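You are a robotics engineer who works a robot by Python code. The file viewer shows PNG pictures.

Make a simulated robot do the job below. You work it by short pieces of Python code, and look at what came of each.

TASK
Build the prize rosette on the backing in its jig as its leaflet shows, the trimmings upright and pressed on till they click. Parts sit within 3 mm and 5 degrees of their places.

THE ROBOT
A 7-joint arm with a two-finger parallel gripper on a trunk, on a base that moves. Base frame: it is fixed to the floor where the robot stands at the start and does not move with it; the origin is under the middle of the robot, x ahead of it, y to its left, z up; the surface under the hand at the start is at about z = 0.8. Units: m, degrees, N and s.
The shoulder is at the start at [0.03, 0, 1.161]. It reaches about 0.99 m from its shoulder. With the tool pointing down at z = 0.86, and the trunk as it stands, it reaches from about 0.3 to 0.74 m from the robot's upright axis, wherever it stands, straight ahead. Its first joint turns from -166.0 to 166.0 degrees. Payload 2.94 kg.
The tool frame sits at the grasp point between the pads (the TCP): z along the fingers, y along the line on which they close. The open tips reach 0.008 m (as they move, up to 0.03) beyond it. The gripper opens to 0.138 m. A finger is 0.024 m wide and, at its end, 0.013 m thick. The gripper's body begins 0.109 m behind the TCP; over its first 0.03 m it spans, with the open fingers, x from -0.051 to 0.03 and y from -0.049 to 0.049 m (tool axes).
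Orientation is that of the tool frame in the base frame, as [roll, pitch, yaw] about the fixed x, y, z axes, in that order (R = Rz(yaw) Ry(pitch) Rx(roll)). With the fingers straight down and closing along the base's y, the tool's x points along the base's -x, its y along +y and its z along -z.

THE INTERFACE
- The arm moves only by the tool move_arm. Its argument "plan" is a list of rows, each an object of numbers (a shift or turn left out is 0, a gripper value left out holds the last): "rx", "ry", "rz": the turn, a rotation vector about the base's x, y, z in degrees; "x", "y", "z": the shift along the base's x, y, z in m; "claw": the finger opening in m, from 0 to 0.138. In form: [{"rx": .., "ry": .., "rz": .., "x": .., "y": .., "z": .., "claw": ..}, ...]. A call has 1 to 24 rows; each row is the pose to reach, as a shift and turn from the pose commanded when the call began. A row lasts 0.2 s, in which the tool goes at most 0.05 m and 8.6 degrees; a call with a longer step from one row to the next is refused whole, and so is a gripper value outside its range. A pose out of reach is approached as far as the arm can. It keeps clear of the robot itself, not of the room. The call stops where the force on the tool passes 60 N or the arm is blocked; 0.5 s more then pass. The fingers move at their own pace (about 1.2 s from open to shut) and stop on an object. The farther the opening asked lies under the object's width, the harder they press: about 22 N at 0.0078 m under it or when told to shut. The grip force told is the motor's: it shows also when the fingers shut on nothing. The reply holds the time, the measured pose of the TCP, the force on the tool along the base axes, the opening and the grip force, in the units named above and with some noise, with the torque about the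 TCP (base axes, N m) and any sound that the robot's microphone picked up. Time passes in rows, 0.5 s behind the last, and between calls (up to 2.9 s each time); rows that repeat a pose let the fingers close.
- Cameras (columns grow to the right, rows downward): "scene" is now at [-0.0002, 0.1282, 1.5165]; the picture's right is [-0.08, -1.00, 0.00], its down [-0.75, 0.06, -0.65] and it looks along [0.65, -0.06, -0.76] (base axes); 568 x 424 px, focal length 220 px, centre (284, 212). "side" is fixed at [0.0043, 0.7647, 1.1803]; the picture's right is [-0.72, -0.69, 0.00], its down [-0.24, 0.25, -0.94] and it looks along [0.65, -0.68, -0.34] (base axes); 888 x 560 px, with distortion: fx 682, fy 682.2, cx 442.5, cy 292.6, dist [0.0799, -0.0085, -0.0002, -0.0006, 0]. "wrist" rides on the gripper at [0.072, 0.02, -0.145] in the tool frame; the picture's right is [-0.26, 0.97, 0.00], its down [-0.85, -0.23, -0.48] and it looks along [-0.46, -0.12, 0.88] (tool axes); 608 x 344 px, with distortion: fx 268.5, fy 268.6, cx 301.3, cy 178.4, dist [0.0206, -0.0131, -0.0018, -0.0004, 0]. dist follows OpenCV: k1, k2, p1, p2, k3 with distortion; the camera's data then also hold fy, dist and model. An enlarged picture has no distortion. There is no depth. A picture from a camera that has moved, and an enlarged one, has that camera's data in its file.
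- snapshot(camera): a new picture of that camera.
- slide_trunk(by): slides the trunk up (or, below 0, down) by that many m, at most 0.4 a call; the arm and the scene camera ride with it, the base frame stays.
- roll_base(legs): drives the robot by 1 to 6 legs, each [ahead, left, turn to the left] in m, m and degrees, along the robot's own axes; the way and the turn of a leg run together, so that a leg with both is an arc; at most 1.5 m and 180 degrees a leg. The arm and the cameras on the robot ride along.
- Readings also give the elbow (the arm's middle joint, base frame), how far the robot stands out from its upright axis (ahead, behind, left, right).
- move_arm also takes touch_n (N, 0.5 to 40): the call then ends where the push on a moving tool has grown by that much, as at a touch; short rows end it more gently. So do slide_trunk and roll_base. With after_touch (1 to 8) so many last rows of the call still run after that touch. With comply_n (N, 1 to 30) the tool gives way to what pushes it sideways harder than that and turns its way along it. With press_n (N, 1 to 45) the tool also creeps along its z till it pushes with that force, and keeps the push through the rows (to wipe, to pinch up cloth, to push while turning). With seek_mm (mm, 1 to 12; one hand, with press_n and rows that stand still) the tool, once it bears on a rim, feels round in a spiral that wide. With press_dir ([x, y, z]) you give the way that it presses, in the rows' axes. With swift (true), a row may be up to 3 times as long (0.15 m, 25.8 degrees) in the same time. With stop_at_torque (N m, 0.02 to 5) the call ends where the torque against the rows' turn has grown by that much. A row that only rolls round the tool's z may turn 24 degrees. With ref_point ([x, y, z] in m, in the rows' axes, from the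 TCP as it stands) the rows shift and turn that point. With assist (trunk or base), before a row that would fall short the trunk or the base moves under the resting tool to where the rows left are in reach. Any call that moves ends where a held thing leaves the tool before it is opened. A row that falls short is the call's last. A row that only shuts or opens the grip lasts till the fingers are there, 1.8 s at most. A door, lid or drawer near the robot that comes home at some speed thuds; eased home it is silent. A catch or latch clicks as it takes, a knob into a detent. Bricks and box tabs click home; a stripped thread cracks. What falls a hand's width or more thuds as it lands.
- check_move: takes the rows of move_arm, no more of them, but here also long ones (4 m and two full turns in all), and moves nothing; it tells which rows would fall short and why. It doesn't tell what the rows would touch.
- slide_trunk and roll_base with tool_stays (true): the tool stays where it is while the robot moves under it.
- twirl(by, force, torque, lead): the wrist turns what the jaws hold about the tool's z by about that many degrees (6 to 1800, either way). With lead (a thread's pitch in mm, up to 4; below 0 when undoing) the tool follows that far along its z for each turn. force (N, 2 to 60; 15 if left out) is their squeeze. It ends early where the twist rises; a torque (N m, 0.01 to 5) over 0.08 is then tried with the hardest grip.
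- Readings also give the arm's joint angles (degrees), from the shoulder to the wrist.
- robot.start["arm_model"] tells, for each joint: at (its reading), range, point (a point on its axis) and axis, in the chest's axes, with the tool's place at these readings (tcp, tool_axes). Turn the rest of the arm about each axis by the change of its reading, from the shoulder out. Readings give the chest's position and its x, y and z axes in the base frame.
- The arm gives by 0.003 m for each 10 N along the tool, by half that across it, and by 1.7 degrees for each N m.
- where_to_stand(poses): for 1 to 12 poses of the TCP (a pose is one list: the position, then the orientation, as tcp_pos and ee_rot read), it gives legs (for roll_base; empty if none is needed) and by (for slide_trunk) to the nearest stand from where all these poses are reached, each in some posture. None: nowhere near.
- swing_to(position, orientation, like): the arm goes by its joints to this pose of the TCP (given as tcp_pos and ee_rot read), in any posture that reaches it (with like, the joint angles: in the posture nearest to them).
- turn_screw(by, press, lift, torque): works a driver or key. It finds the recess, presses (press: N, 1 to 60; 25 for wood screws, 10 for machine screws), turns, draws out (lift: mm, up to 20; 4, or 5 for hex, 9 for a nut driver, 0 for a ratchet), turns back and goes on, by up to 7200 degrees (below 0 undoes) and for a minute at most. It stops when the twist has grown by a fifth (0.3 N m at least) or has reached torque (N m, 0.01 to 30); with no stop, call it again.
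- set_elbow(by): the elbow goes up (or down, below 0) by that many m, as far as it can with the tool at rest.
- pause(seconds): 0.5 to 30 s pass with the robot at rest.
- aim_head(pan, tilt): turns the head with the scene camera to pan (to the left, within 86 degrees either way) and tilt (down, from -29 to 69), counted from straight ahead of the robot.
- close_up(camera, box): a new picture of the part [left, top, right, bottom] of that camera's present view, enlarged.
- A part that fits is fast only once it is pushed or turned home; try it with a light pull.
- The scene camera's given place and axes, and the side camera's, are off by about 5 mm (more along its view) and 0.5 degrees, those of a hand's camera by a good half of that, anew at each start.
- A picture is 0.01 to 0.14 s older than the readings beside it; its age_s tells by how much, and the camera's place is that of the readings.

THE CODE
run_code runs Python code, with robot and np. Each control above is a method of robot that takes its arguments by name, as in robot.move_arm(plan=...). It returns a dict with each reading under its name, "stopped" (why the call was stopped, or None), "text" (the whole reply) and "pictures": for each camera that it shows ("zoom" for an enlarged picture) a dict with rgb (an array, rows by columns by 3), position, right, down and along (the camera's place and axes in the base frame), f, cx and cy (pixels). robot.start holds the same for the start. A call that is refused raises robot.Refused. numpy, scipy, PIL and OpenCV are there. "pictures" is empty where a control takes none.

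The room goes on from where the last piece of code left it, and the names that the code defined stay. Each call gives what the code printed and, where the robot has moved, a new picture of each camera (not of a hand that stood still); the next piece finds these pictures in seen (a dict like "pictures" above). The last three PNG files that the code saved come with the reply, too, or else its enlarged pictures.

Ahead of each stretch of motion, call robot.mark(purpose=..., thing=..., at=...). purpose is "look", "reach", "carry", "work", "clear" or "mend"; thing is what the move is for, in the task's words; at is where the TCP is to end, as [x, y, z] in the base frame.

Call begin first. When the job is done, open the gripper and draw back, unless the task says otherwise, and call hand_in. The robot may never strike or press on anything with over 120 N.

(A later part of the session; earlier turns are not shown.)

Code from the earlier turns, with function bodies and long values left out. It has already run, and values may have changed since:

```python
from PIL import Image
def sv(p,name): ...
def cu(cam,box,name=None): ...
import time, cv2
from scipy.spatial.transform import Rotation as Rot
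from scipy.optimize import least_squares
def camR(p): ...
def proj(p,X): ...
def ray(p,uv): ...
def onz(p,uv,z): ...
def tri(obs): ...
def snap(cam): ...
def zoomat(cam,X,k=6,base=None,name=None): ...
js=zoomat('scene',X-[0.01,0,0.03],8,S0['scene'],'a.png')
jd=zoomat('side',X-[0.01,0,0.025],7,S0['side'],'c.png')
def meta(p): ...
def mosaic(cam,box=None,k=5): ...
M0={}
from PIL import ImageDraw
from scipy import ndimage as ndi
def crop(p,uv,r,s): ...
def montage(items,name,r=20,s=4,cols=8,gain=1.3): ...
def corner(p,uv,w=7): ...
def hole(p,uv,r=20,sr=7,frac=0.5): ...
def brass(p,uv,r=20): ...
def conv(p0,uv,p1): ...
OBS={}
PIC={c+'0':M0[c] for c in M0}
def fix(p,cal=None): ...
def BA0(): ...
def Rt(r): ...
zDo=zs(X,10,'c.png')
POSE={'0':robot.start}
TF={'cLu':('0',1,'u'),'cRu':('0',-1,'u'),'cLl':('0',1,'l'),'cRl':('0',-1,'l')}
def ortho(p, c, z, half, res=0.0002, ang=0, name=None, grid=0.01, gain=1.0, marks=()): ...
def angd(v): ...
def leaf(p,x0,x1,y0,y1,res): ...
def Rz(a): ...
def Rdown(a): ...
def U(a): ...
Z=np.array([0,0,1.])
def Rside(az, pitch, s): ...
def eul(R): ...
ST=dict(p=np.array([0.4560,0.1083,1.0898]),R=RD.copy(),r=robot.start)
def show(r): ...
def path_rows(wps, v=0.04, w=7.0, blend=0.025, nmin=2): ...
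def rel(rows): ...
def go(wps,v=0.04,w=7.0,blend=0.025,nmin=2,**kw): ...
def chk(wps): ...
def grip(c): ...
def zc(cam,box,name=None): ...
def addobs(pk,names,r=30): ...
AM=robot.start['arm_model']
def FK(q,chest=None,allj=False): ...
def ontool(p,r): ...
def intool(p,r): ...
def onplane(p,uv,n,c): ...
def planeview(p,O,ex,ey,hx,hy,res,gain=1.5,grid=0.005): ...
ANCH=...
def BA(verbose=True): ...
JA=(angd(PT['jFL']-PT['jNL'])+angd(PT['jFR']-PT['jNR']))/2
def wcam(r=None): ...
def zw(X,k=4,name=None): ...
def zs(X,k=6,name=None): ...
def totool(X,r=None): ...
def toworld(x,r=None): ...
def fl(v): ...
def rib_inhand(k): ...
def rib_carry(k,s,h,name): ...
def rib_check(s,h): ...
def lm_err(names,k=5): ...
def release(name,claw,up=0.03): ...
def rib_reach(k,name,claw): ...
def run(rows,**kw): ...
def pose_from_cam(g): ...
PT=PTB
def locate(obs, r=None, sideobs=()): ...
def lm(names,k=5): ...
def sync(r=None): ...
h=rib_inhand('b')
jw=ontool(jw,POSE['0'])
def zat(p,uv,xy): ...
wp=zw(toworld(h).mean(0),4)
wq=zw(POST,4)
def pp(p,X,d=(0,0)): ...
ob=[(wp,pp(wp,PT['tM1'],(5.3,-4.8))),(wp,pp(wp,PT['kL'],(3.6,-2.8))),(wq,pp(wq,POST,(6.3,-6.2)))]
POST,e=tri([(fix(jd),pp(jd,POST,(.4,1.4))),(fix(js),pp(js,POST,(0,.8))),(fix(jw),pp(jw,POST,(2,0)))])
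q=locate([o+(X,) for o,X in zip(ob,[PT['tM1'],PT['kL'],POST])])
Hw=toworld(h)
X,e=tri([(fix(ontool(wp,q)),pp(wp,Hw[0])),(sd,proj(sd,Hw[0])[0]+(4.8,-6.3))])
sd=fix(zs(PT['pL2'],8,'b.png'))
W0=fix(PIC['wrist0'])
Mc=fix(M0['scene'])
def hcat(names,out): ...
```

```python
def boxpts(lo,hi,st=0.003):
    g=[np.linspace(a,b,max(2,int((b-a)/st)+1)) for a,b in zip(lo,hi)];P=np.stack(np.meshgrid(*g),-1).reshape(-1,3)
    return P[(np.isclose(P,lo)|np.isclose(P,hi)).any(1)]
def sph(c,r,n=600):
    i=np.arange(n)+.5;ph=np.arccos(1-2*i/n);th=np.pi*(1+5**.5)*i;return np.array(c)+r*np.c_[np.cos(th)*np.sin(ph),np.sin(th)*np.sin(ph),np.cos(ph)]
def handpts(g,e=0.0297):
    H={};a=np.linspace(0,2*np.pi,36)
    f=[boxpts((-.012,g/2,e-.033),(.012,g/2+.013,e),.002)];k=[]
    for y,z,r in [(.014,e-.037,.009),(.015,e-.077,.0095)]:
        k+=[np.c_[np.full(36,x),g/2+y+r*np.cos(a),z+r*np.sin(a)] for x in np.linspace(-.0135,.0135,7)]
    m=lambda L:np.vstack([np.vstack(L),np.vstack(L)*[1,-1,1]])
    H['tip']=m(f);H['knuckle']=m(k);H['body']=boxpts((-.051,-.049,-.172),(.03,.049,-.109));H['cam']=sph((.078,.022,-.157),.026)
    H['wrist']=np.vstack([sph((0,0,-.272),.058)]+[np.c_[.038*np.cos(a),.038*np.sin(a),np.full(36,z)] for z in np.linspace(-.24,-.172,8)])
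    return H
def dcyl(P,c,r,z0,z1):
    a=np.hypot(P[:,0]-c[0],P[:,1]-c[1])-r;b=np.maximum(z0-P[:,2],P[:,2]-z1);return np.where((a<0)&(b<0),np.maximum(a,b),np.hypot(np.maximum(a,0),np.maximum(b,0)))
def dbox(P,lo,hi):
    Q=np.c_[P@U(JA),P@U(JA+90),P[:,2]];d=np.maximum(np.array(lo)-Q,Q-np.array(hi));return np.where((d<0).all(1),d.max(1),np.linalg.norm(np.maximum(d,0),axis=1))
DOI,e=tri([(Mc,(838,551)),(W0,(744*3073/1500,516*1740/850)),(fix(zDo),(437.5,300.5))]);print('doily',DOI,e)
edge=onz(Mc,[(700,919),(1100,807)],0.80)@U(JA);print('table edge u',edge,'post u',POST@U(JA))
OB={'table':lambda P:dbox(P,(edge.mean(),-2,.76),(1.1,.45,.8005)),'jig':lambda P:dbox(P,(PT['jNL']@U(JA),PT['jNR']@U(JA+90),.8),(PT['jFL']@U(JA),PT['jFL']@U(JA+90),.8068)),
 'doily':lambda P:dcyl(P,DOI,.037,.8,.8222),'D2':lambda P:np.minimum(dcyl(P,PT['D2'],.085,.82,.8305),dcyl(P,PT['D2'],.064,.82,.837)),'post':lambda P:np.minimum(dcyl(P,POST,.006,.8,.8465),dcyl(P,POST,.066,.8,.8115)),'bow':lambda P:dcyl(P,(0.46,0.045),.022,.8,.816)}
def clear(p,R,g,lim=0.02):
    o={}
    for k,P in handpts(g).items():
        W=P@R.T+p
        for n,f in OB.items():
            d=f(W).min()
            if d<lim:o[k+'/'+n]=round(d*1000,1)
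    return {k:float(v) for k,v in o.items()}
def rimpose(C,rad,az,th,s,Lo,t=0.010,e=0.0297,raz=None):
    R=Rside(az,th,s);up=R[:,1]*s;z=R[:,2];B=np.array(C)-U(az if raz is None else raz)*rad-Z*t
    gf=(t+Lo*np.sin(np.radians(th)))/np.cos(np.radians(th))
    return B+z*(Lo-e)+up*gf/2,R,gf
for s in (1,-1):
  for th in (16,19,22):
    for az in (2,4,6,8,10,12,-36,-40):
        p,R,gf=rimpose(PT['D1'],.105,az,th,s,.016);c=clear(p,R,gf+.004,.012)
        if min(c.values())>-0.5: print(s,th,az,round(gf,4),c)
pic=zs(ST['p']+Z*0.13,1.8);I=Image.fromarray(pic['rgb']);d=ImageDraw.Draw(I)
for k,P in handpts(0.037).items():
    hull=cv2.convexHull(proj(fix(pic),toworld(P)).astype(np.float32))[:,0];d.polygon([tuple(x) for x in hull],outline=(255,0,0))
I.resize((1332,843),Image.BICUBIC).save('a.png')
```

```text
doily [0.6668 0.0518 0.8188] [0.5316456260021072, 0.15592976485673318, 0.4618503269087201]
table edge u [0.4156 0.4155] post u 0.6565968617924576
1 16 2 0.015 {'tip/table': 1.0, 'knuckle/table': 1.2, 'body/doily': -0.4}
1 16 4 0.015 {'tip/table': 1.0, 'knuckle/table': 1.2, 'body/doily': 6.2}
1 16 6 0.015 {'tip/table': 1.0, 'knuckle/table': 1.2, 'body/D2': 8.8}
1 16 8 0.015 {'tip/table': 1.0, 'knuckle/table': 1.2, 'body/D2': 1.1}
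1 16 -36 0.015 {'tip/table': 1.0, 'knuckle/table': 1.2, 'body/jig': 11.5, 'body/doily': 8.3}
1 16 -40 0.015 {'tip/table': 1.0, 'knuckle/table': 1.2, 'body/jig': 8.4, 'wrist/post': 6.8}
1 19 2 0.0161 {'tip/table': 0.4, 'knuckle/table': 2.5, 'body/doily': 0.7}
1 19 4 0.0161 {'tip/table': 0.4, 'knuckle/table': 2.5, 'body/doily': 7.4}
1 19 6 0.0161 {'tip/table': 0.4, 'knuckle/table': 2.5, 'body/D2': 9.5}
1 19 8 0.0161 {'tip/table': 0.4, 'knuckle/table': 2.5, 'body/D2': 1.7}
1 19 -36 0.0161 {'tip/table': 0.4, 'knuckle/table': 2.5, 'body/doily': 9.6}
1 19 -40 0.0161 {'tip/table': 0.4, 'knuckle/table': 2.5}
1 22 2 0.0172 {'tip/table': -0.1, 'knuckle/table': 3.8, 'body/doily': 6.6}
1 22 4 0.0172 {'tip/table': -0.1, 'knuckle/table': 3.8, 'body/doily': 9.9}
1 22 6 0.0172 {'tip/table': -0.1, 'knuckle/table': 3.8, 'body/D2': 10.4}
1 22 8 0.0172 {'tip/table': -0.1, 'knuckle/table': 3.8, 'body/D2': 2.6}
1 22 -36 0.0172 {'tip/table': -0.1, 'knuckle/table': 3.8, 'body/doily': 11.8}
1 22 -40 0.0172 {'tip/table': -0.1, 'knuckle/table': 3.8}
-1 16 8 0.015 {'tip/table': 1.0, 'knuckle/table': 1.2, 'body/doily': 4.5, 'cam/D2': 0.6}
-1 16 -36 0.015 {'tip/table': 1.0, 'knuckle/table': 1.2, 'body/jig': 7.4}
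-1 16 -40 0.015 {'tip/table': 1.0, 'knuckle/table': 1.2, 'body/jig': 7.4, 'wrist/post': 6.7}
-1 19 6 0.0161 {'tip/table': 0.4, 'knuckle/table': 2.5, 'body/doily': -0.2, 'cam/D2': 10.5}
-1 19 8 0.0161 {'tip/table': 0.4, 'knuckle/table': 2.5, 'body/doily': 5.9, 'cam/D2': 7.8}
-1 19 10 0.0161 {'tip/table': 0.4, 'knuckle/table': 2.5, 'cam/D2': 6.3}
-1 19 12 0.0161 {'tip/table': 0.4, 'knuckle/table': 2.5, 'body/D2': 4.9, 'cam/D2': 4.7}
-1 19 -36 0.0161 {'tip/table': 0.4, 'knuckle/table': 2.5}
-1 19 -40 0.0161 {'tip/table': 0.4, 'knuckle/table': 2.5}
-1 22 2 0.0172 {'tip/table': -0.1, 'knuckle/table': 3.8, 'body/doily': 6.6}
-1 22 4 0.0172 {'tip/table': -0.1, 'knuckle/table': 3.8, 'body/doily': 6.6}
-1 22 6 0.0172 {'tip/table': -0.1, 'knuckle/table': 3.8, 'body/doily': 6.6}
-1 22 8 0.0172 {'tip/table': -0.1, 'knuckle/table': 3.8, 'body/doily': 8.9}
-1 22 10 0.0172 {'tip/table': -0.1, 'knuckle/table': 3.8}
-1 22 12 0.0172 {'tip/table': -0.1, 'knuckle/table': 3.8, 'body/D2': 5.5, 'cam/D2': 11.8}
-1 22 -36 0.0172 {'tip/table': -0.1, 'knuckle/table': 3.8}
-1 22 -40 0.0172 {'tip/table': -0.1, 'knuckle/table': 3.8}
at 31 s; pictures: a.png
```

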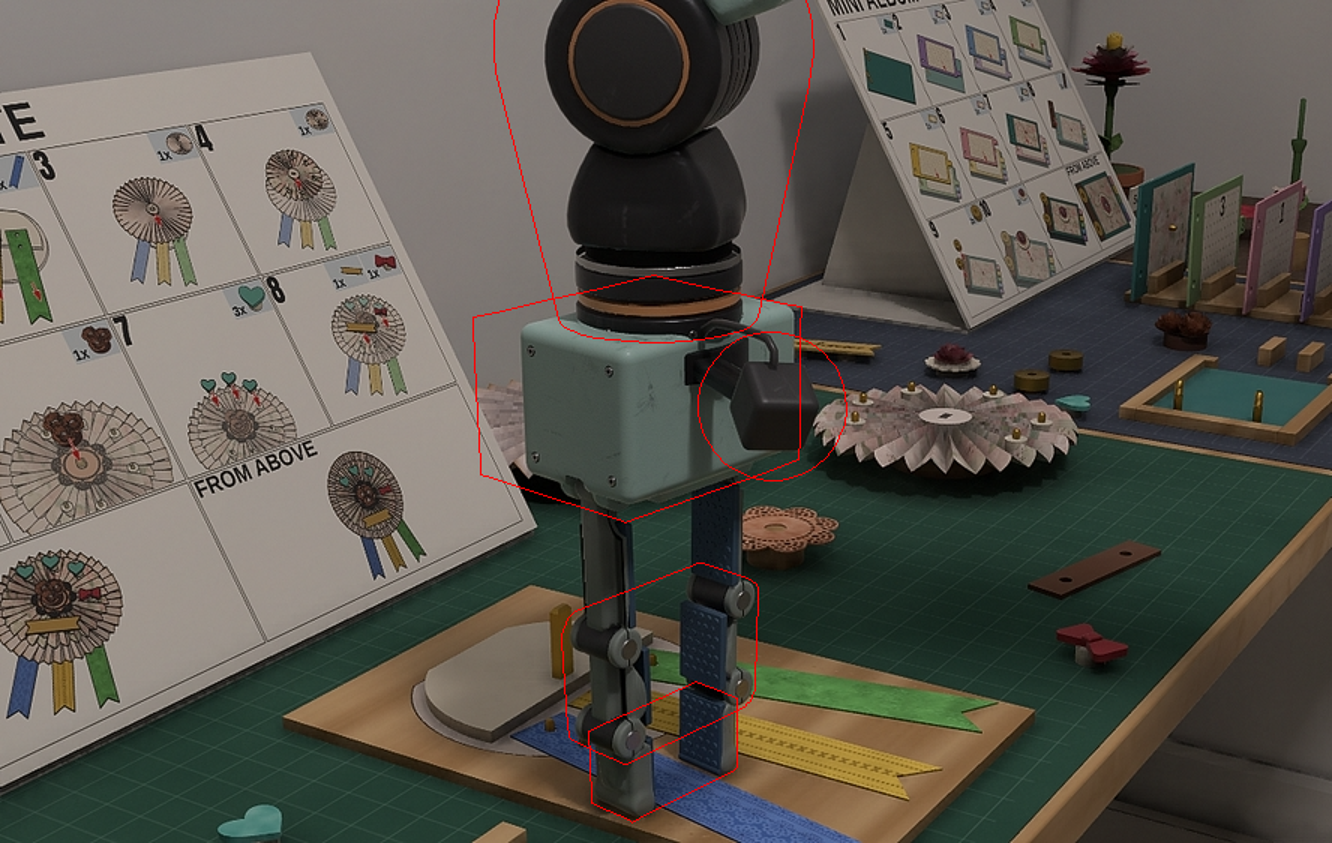

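```python
def orth(R): u,_,v=np.linalg.svd(R);return u@v
def IK(p,R,q0,chest=None):
    q0=np.array(q0,float)
    def f(q):
        a,B=FK(q,chest);return np.r_[(a-p)*1000,Rot.from_matrix(orth(B)@R.T).as_rotvec(degrees=True)*3,(q-q0)*0.003]
    s=least_squares(f,q0,bounds=np.array(AM['range']).T);return s.x
pg,Rg,gf=rimpose(PT['D1'],.105,5,18,1,.016);print(pg,gf,clear(pg,Rg,.021))
pre=pg-Rg[:,2]*0.030+Z*0.0005
qa=IK(ST['p']+Z*0.07,ST['R'],ST['r']['joint angles']);qb=IK(pre-Rg[:,2]*0.01+Z*0.06,Rg,[0,70,0,85,0,-48,-90]);
qb2=IK(pre-Rg[:,2]*0.01+Z*0.06,Rg,[0,70,0,85,0,-48,90]);print(qa,qb,qb2)
pl,Rl,_=rimpose(np.r_[POST[:2],0.836],.105,JA,5,1,.016);print(IK(pl,Rl,qb),IK(pl,Rl,qb2),clear(pl,Rl,.01))
```

```text
[ 0.7622 -0.0086  0.832 ] 0.01571333738210917 {'tip/table': -0.0, 'knuckle/table': 1.5, 'body/table': 18.6, 'body/doily': 10.5, 'body/D2': 13.2}
[-30.943   45.1411  -0.7111  87.8635   0.6952  47.0097  28.4917] [ 62.4116 112.7742  79.4457 108.3776  -1.6037 -45.5494 -15.193 ] [  4.2038  58.3376  -0.451  108.3821 -10.638  -58.9758  92.9625]
[ 36.2605 118.      47.2317 121.9322 -42.7432 -89.6841  15.1447] [ -18.735    81.9016   15.0746  121.9254   10.0033 -110.5224   79.219 ] {'tip/table': 11.9, 'tip/jig': 5.6, 'knuckle/table': 5.1, 'knuckle/jig': -1.2, 'body/table': -6.9}
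at 31 s; pictures: none, as the robot has not moved
```

```python
def jpath(A,B,qa,qb,n=8):
    out=[];ea=FK(qa);eb=FK(qb)
    for t in np.linspace(0,1,n+1):
        p,R=FK(qa+(qb-qa)*t);out.append((p+(1-t)*(A[0]-ea[0])+t*(B[0]-eb[0]),orth(R)))
    out[0]=A;out[-1]=B;return out
A=(ST['p']+Z*0.06,ST['R']);B=(pre-Rg[:,2]*0.01+Z*0.05,Rg)
qa=IK(*A,ST['r']['joint angles']);qb=IK(*B,qb2)
wp_=jpath(A,B,qa,qb)
for p,R in wp_: print(p,np.round(eul(R)),clear(p,R,.03,.04))
wps=[wp_[0]]+[x+(0.021,) for x in wp_[1:]]+[(pre,Rg)]
rows=path_rows(wps,v=0.045,w=8.2,blend=0.03);print(len(rows));chk(rows[:24]);
print([min(list(clear(p,R,.021,.2).values())) for p,R,c in rows])
```

```text
[0.5114 0.2839 0.8958] [-180.    0. -179.] {}
[0.5628 0.2569 0.8712] [175.   8. 170.] {'tip/table': 37.5, 'tip/jig': 31.2, 'tip/post': 26.6}
[0.6092 0.2252 0.8543] [168.  14. 158.] {'tip/table': 17.3, 'tip/jig': 11.0, 'tip/post': -5.1, 'knuckle/jig': 36.8, 'knuckle/post': 9.6}
[0.6493 0.1899 0.845 ] [159.  18. 145.] {'tip/table': 5.0, 'tip/jig': -1.3, 'tip/post': 4.0, 'knuckle/table': 28.6, 'knuckle/jig': 22.3, 'knuckle/post': 21.9}
[0.6819 0.1517 0.8428] [149.  19. 132.] {'tip/table': 0.7, 'tip/jig': 15.4, 'tip/doily': 36.9, 'knuckle/table': 21.1, 'knuckle/jig': 29.2, 'knuckle/doily': 28.4}
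[0.7063 0.1116 0.8473] [138.  18. 120.] {'tip/table': 4.3, 'tip/doily': 13.7, 'knuckle/table': 20.8, 'knuckle/doily': 6.1}
[0.7217 0.0705 0.858 ] [127.  14. 110.] {'tip/table': 15.5, 'tip/doily': 11.6, 'knuckle/table': 27.4, 'knuckle/doily': 5.7}
[0.7278 0.0291 0.8741] [117.   8. 101.] {'tip/table': 33.8, 'tip/doily': 28.5, 'knuckle/doily': 19.8}
[ 0.7243 -0.0119  0.8949] [108.   0.  95.] {}
19
every row is in reach
[13.1, 40.9, 46.6, 30.8, 7.1, -5.7, 0.5, 0.1, 3.9, 4.0, 6.7, 7.5, 9.9, 17.3, 28.5, 41.8, 35.3, 18.2, 9.8]
at 31 s; pictures: scene, wrist, side
```

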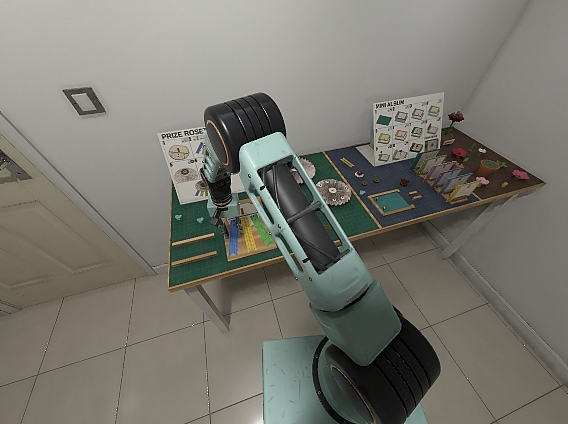

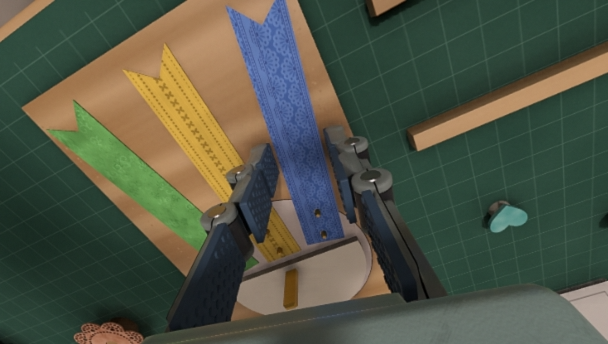

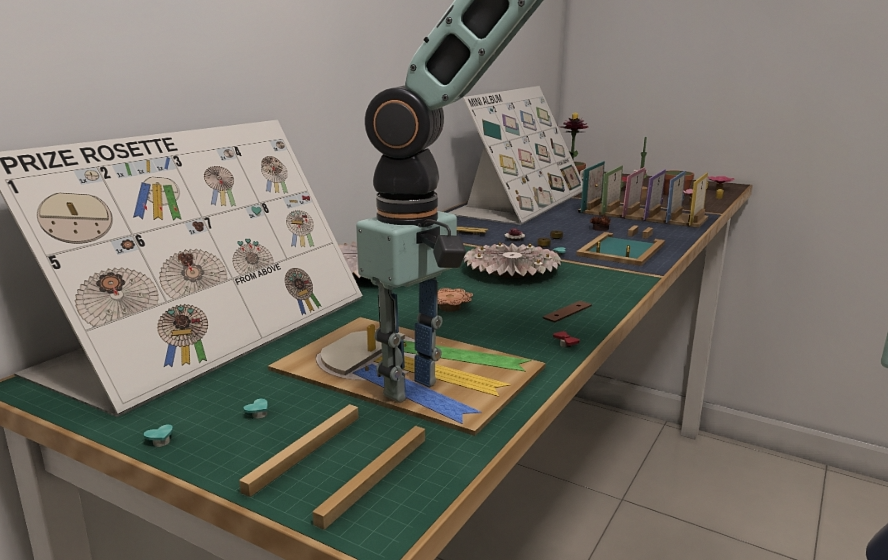

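```python
w2=[(np.r_[p[:2],0.8955+0.03*np.sin(np.pi*i/8)],R) for i,(p,R) in enumerate(wp_)]
wps=[w2[0]]+[x+(0.021,) for x in w2[1:]]+[(pre,Rg)]
rows=path_rows(wps,v=0.035,w=7.5,blend=0.03);print(len(rows))
cl=[min(list(clear(p,R,.021,.2).values())) for p,R,c in rows];print(cl)
assert len(rows)<=24 and min(cl)>5 and 'every row' in chk(rows)['text']
robot.mark(purpose='reach',thing='large pleated disc',at=fl(pg))
r=run(rows);print(r['elbow'],r['chest position'])
zs(pg,6,'a.png');zw(pg+Rg[:,2]*0.02,3,'b.png');
```

```text
21
[10.1, 33.9, 54.9, 60.1, 43.6, 40.5, 42.9, 57.8, 75.5, 79.5, 81.2, 73.6, 67.7, 63.7, 61.6, 56.8, 52.1, 44.6, 30.7, 16.4, 9.8]
every row is in reach
t 35.6 stopped None tcp [0.7333, -0.01, 0.8406] rot [107.9, -0.1, 95.0] F [-1.2, 0.2, -0.4] T [0.0, 0.0, -0.01] gap 0.0212 gf 0.0 q [27.7, 73.9, 27.6, 100.8, -15.0, -56.2, 65.0]
  > joints allow a turn about the tool's z of: [180.0, -350.0]
  err mm [-0.4531  1.042  -1.1788] deg [ 0.1083 -0.0909 -0.0001]
[0.3512, -0.1517, 1.2313] [0.0001, 0.0008, 1.1618]
at 36 s; pictures: scene, wrist, side, a.png, b.png
```

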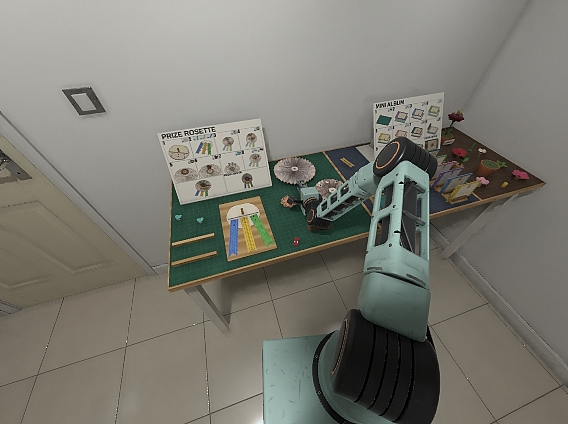

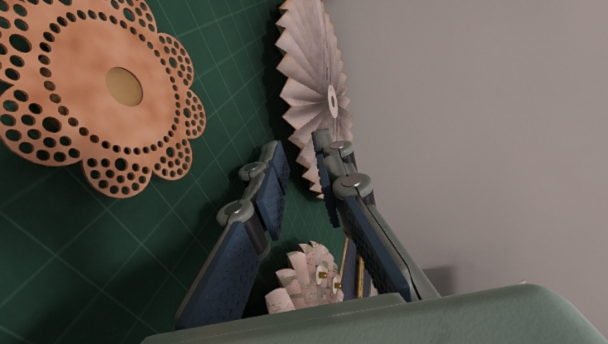

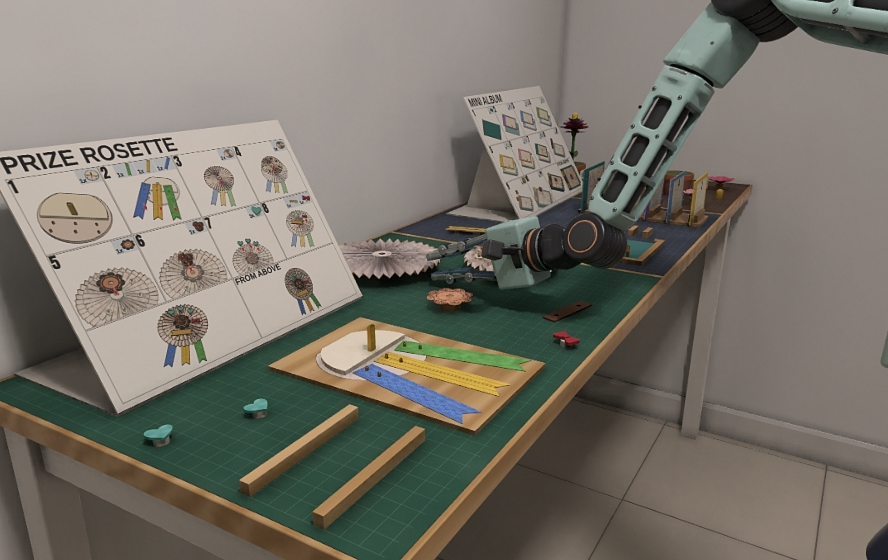

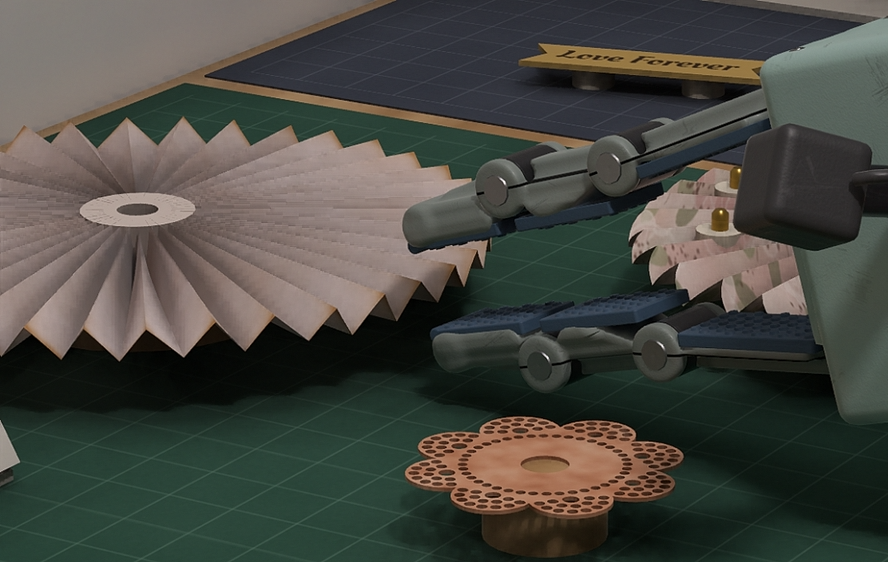

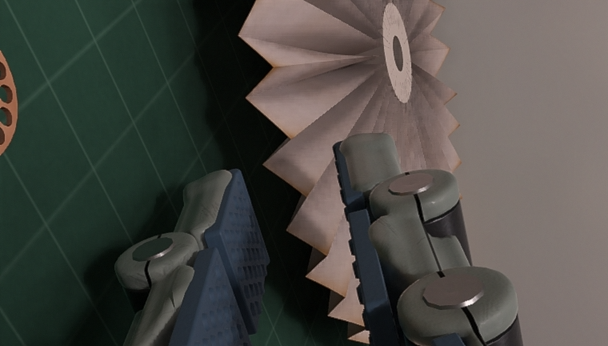

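```python
POSE['4']=ST['r']
PIC['wrist4']=ontool(mosaic('wrist',[80,40,380,240],4),ST['r']);PIC['side4']=zs(ST['p']-Rg[:,2]*0.02,8)
w4=PIC['wrist4']
def circ(c,r,z,n=360): a=np.linspace(0,2*np.pi,n);return np.c_[c[0]+r*np.cos(a),c[1]+r*np.sin(a),np.full(n,z)]
def overlay(p,curves,name,s=1,gain=1.4,box=None):
    I=Image.fromarray(np.clip(p['rgb']*float(gain),0,255).astype(np.uint8));I=I.resize((int(I.width*s),int(I.height*s)),Image.BICUBIC);d=ImageDraw.Draw(I)
    for i,c in enumerate(curves):
        uv=(proj(p,c)+.5)*s-.5;col=[(255,0,0),(0,255,255),(255,255,0),(255,0,255)][i%4]
        if len(uv)==1: x,y=uv[0];d.line([x-5,y,x+5,y],fill=col);d.line([x,y-5,x,y+5],fill=col)
        else: d.line([tuple(x) for x in uv],fill=col)
    (I.crop(box) if box else I).save(name)
overlay(fix(w4),[circ(PT['D1'],.105,PT['D1'][2]),circ(PT['D1'],.105,PT['D1'][2]-.01),circ(PT['D1'],.017,PT['D1'][2]),circ(DOI,.006,DOI[2])],'a.png',1.2)
def capsT(g): # lower and upper knuckle caps in the tool frame
    return {'Ll':(.0132,g/2+.0139,-.0072),'Rl':(.0132,-g/2-.0139,-.0072),'Lu':(.0132,g/2+.015,-.0472),'Ru':(.0132,-g/2-.015,-.0472)}
cT=capsT(0.0212)
montage([(k,w4,pp(w4,toworld(v))) for k,v in cT.items()],'b.png',r=50,s=4,gain=1.5)
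montage([(k,PIC['side4'],pp(PIC['side4'],toworld(v))) for k,v in cT.items()]+[('D1',w4,pp(w4,PT['D1']))],'c.png',r=25,s=6,gain=1.5)
```

```text
at 36 s; pictures: a.png, b.png, c.png
```

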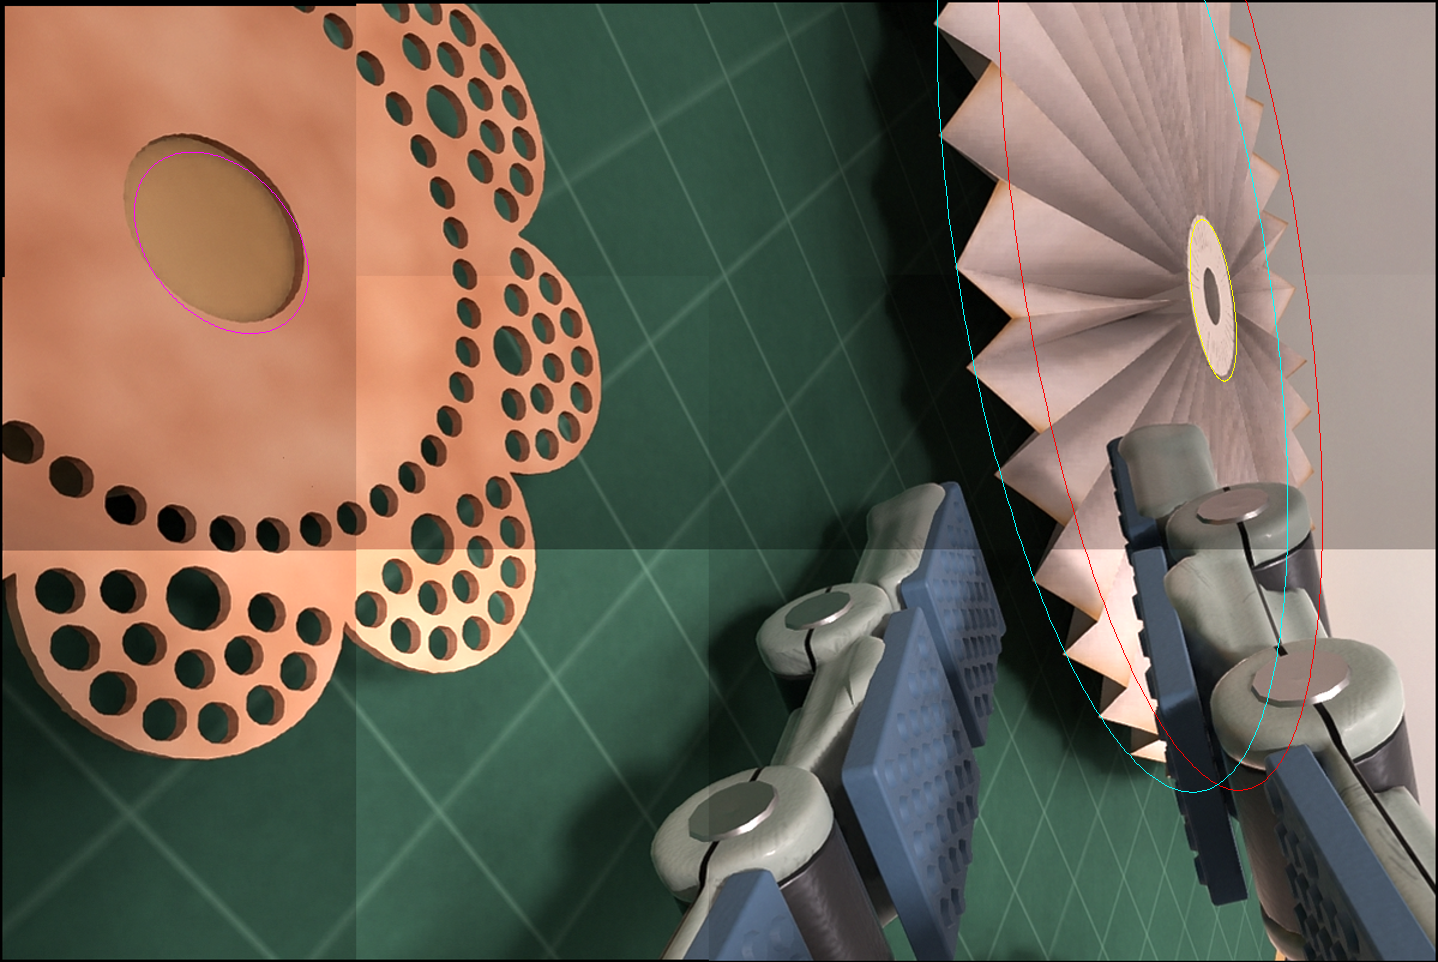

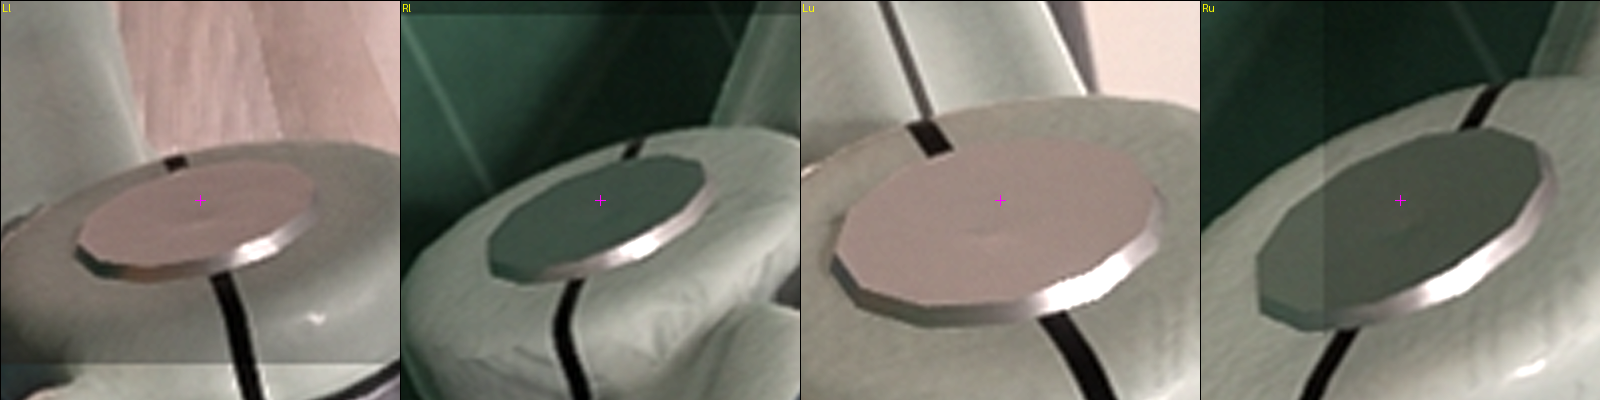

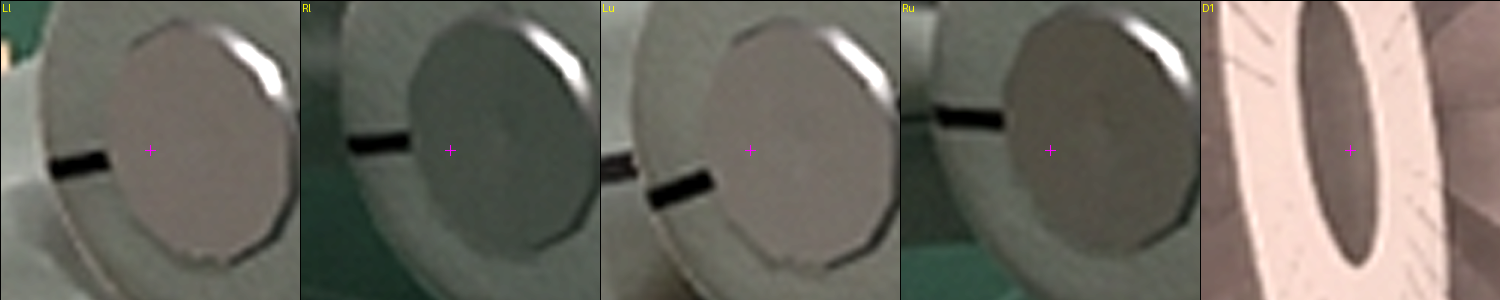

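```python
for k,d,e in [('Ll',(-1.5,2.7),(7.8,-1.2)),('Rl',(-1,2.8),(8.2,-2.2)),('Lu',(-2,5),(7.8,-1)),('Ru',(-.7,4.7),(7.8,-3))]:
    OBS[('c'+k+'4','wrist4')]=pp(w4,toworld(cT[k]),d);OBS[('c'+k+'4','side4')]=pp(PIC['side4'],toworld(cT[k]),e)
OBS[('D1','wrist4')]=pp(w4,PT['D1'],(-1.8,-3.7));OBS[('Do','wrist4')]=np.array([214,229])/1.2
PIC['sideDo']=zDo;OBS[('Do','sideDo')]=np.array([437.5,300.5]);OBS[('Do','scene0')]=np.array([838.,551])
TF.update({'cLl4':('4',1,'l'),'cRl4':('4',-1,'l')});ANCH+=[('cLl4','4',0,0.0132),('cRl4','4',0,0.0132)]
r=go([(pg+Z*0.0014,Rg)],v=0.006,touch_n=3)
zs(pg+Rg[:,2]*0.01,8,'a.png');zw(pg+Rg[:,2]*0.02,3,'b.png');
```

```text
t 37.5 stopped None tcp [0.7627, -0.0078, 0.8326] rot [108.0, 0.0, 95.1] F [-0.5, 0.0, 0.9] T [-0.01, 0.01, 0.02] gap 0.0212 gf 0.0 q [25.9, 76.4, 27.9, 93.8, -14.7, -52.1, 65.4]
  > joints allow a turn about the tool's z of: [180.0, -350.0]
  err mm [ 0.5238  0.7553 -0.8083] deg [-0.  -0.   0.1]
at 37 s; pictures: scene, wrist, side, a.png, b.png
```

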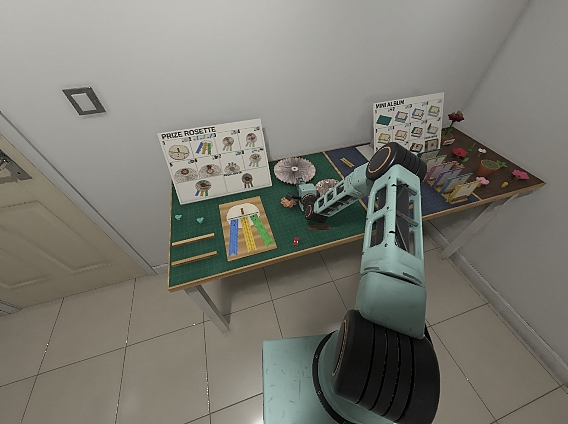

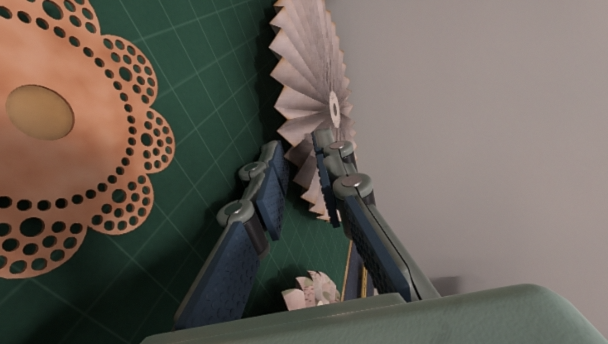

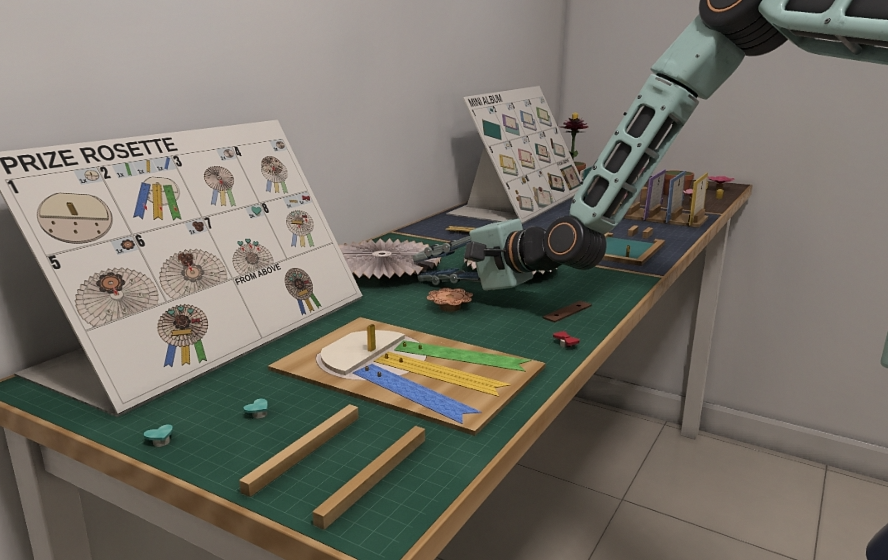

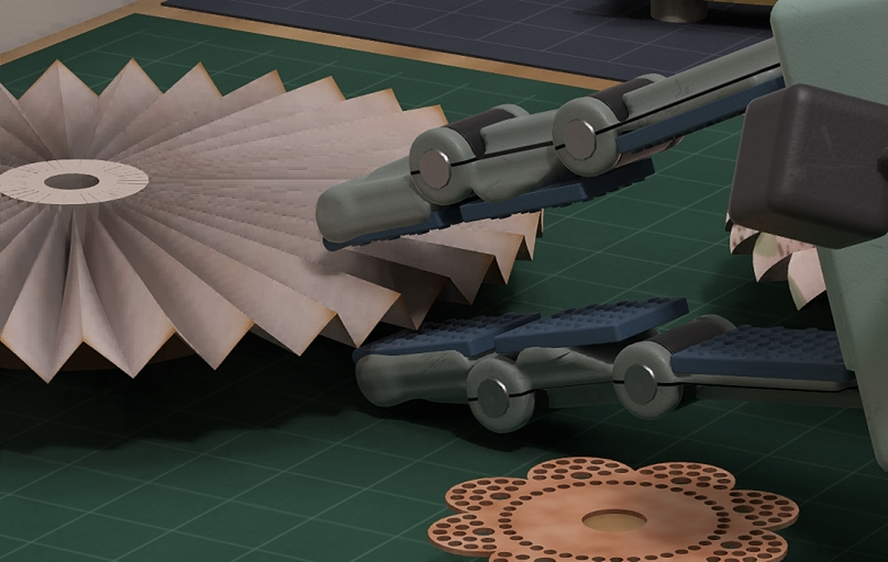

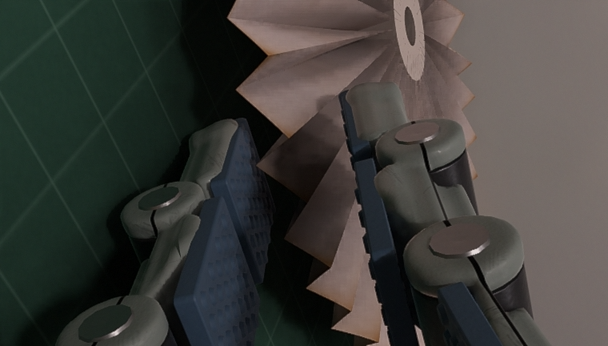

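```python
r=grip(0.012)
def pivot(piv,R,shift):
    # pose with orientation R such that the tool-fixed point piv (world now) is shifted by shift
    x=(np.array(piv)-ST['p'])@ST['R'];return (np.array(piv)+shift-R@x,R)
rim=ST['p']+ST['R'][:,2]*0.016
a=pivot(rim,Rside(5,11,1),Z*0.016);b=pivot(rim,Rside(5,5,1),Z*0.034);c=pivot(rim,Rside(5,4,1),Z*0.06-U(5)*0.005)
print([clear(*x,.012) for x in (a,b,c)])
if 0.0125<r['finger_gap']<0.019:
    robot.mark(purpose='carry',thing='large pleated disc',at=fl(POST-U(JA)*0.118))
    r=go([a+(0.007,),b+(0.0,),c],v=0.008,w=2.5,blend=0.006)
zs(ST['p']+ST['R'][:,2]*0.06,5,'a.png');zw(ST['p']+ST['R'][:,2]*0.03,3,'b.png');
```

```text
t 38.3 stopped None tcp [0.7619, -0.0075, 0.8344] rot [107.7, 0.1, 95.0] F [-0.5, 0.6, 1.3] T [0.03, -0.14, 0.04] gap 0.016 gf 10.1 q [25.9, 76.5, 27.9, 94.0, -14.9, -52.6, 65.5]
  > mean force: [0.12, 0.23, 0.29]
  > joints allow a turn about the tool's z of: [180.0, -350.0]
  err mm [-0.2762  1.0553  0.9917] deg [-0.0735 -0.3076  0.0003]
[{'knuckle/table': 19.8, 'body/table': 19.7, 'body/doily': 9.8, 'body/D2': 13.1}, {'body/doily': 8.6, 'body/D2': 12.3}, {}]
t 40.8 stopped None tcp [0.7563, -0.0068, 0.8895] rot [93.8, -0.1, 94.9] F [0.3, 0.1, 0.2] T [0.01, 0.0, 0.0] gap 0.0131 gf 21.7 q [28.3, 77.7, 29.2, 96.7, -22.8, -67.5, 66.6]
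  > joints allow a turn about the tool's z of: [160.0, -340.0]
  err mm [-0.154   2.256  -0.0801] deg [ 0.1169 -0.1906 -0.1002]
at 41 s; pictures: scene, wrist, side, a.png, b.png
```

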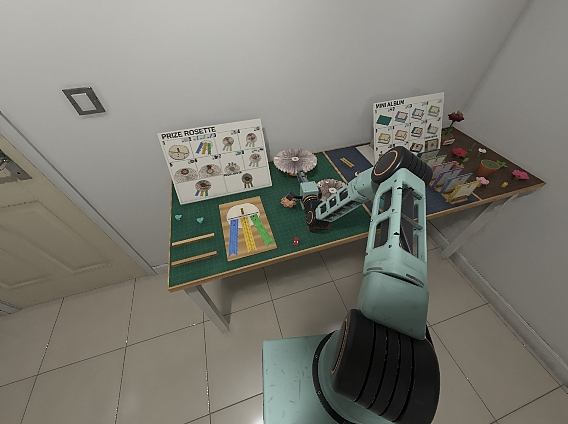

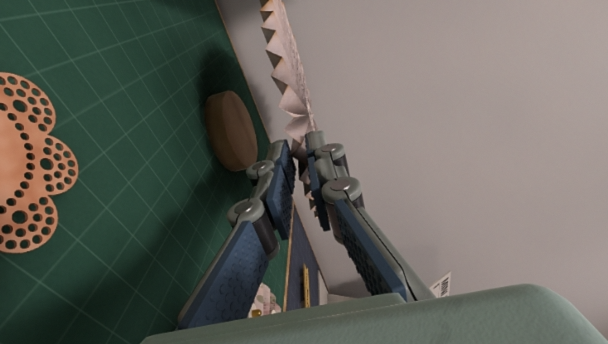

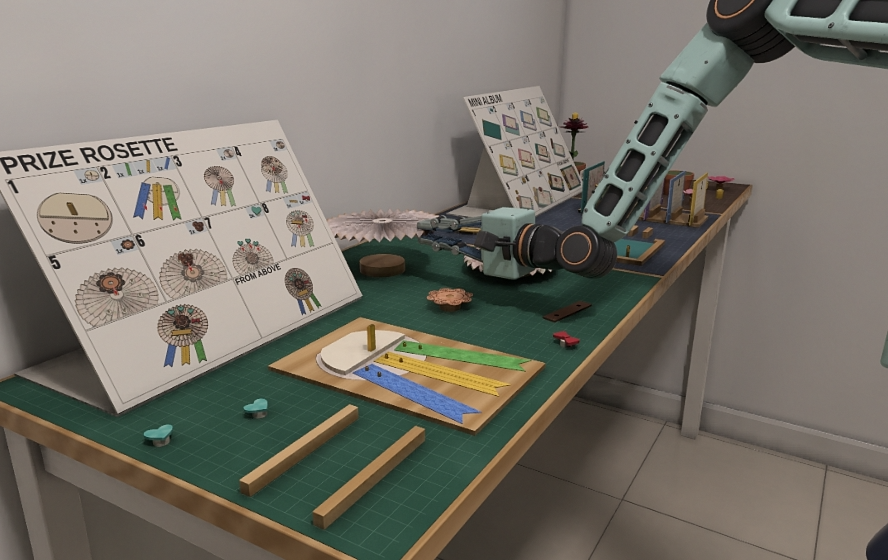

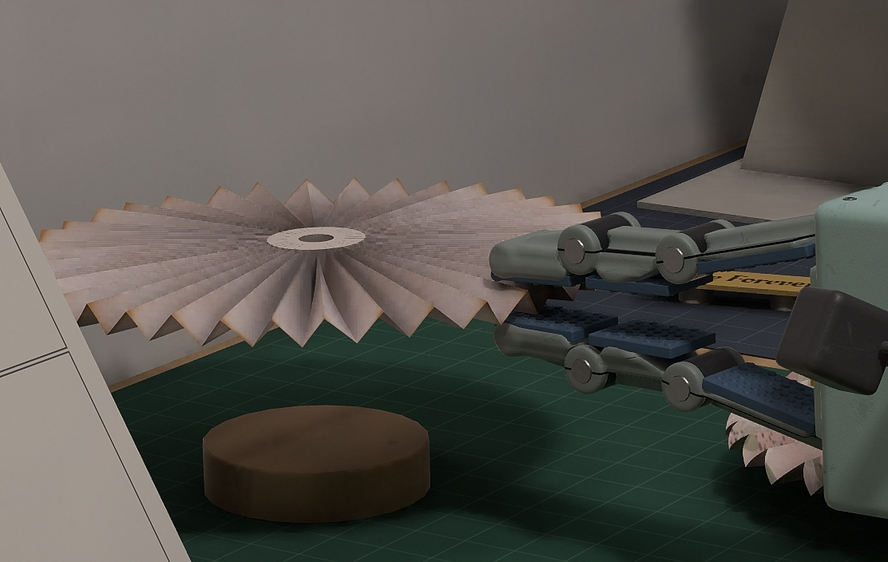

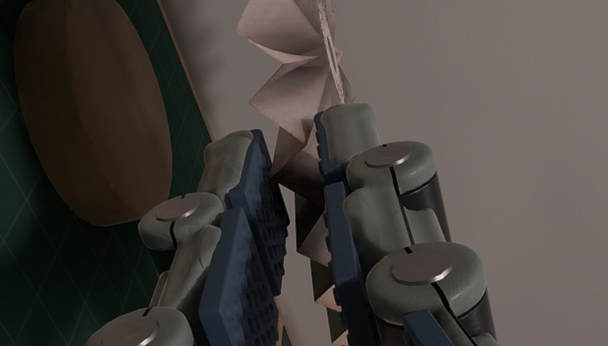

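```python
def scam():
    p=meta(snap('scene'));p['cam']='scene';return fix(p)
def zsc(X,k=8,name=None):
    p=zoomat('scene',X,k,scam(),name);p['cam']='scene';return p
def hubfit(p,X,rw=0.017):
    # centre of the dark hole inside the white hub near X
    f=fix(p);uv=proj(f,X)[0];r=int(rw*1.6*f['f']/np.linalg.norm(X-f['position']));u,v=int(uv[0]),int(uv[1])
    c=crop(p,(u,v),r,3).astype(float).mean(2);c=ndi.gaussian_filter(c,1.5);hi=np.percentile(c[r*3-r:r*3+r,r*3-2*r:r*3+2*r],85);best=None
    for fr in (0.75,0.8,0.85):
        m=c>hi*fr;L,n=ndi.label(ndi.binary_fill_holes(m)&~m)
        for i in range(1,n+1):
            yy,xx=np.nonzero(L==i)
            if len(yy)>0.02*r*r*9*0.3 and np.ptp(xx)<r*2.2 and np.ptp(yy)<r*2.2:
                d=np.hypot(xx.mean()-3*r,yy.mean()-3*r)
                if best is None or d<best[0]: best=(d,np.array([xx.mean()/3-r+u,yy.mean()/3-r+v]))
        if best: return best[1]
    return uv
Xh=toworld([0,0.005,0.119])
sA=zs(Xh,6);cA=zsc(Xh,8)
a,b=hubfit(sA,Xh),hubfit(cA,Xh);X,e=tri([(fix(sA),a),(fix(cA),b)]);hD=totool(X);print(X,e,hD)
def ring(c,r,dy=0,n=200): t=np.linspace(0,2*np.pi,n);return toworld(np.c_[c[0]+r*np.cos(t),np.full(n,c[1]+dy),c[2]+r*np.sin(t)])
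cur=[ring(hD,.105,-.0012),ring(hD,.105,-.0102),ring(hD,.017),X[None]]
overlay(fix(sA),cur,'a.png',1.6);overlay(fix(cA),cur,'b.png',2)
wA=ontool(mosaic('wrist',[230,0,380,240],4),ST['r']);overlay(fix(wA),cur,'c.png',1.2)
```

```text
[0.8751 0.001  0.8901] [0.11495222764828221, 0.11495222764820008] [-0.0024  0.0085  0.1187]
at 41 s; pictures: a.png, b.png, c.png
```

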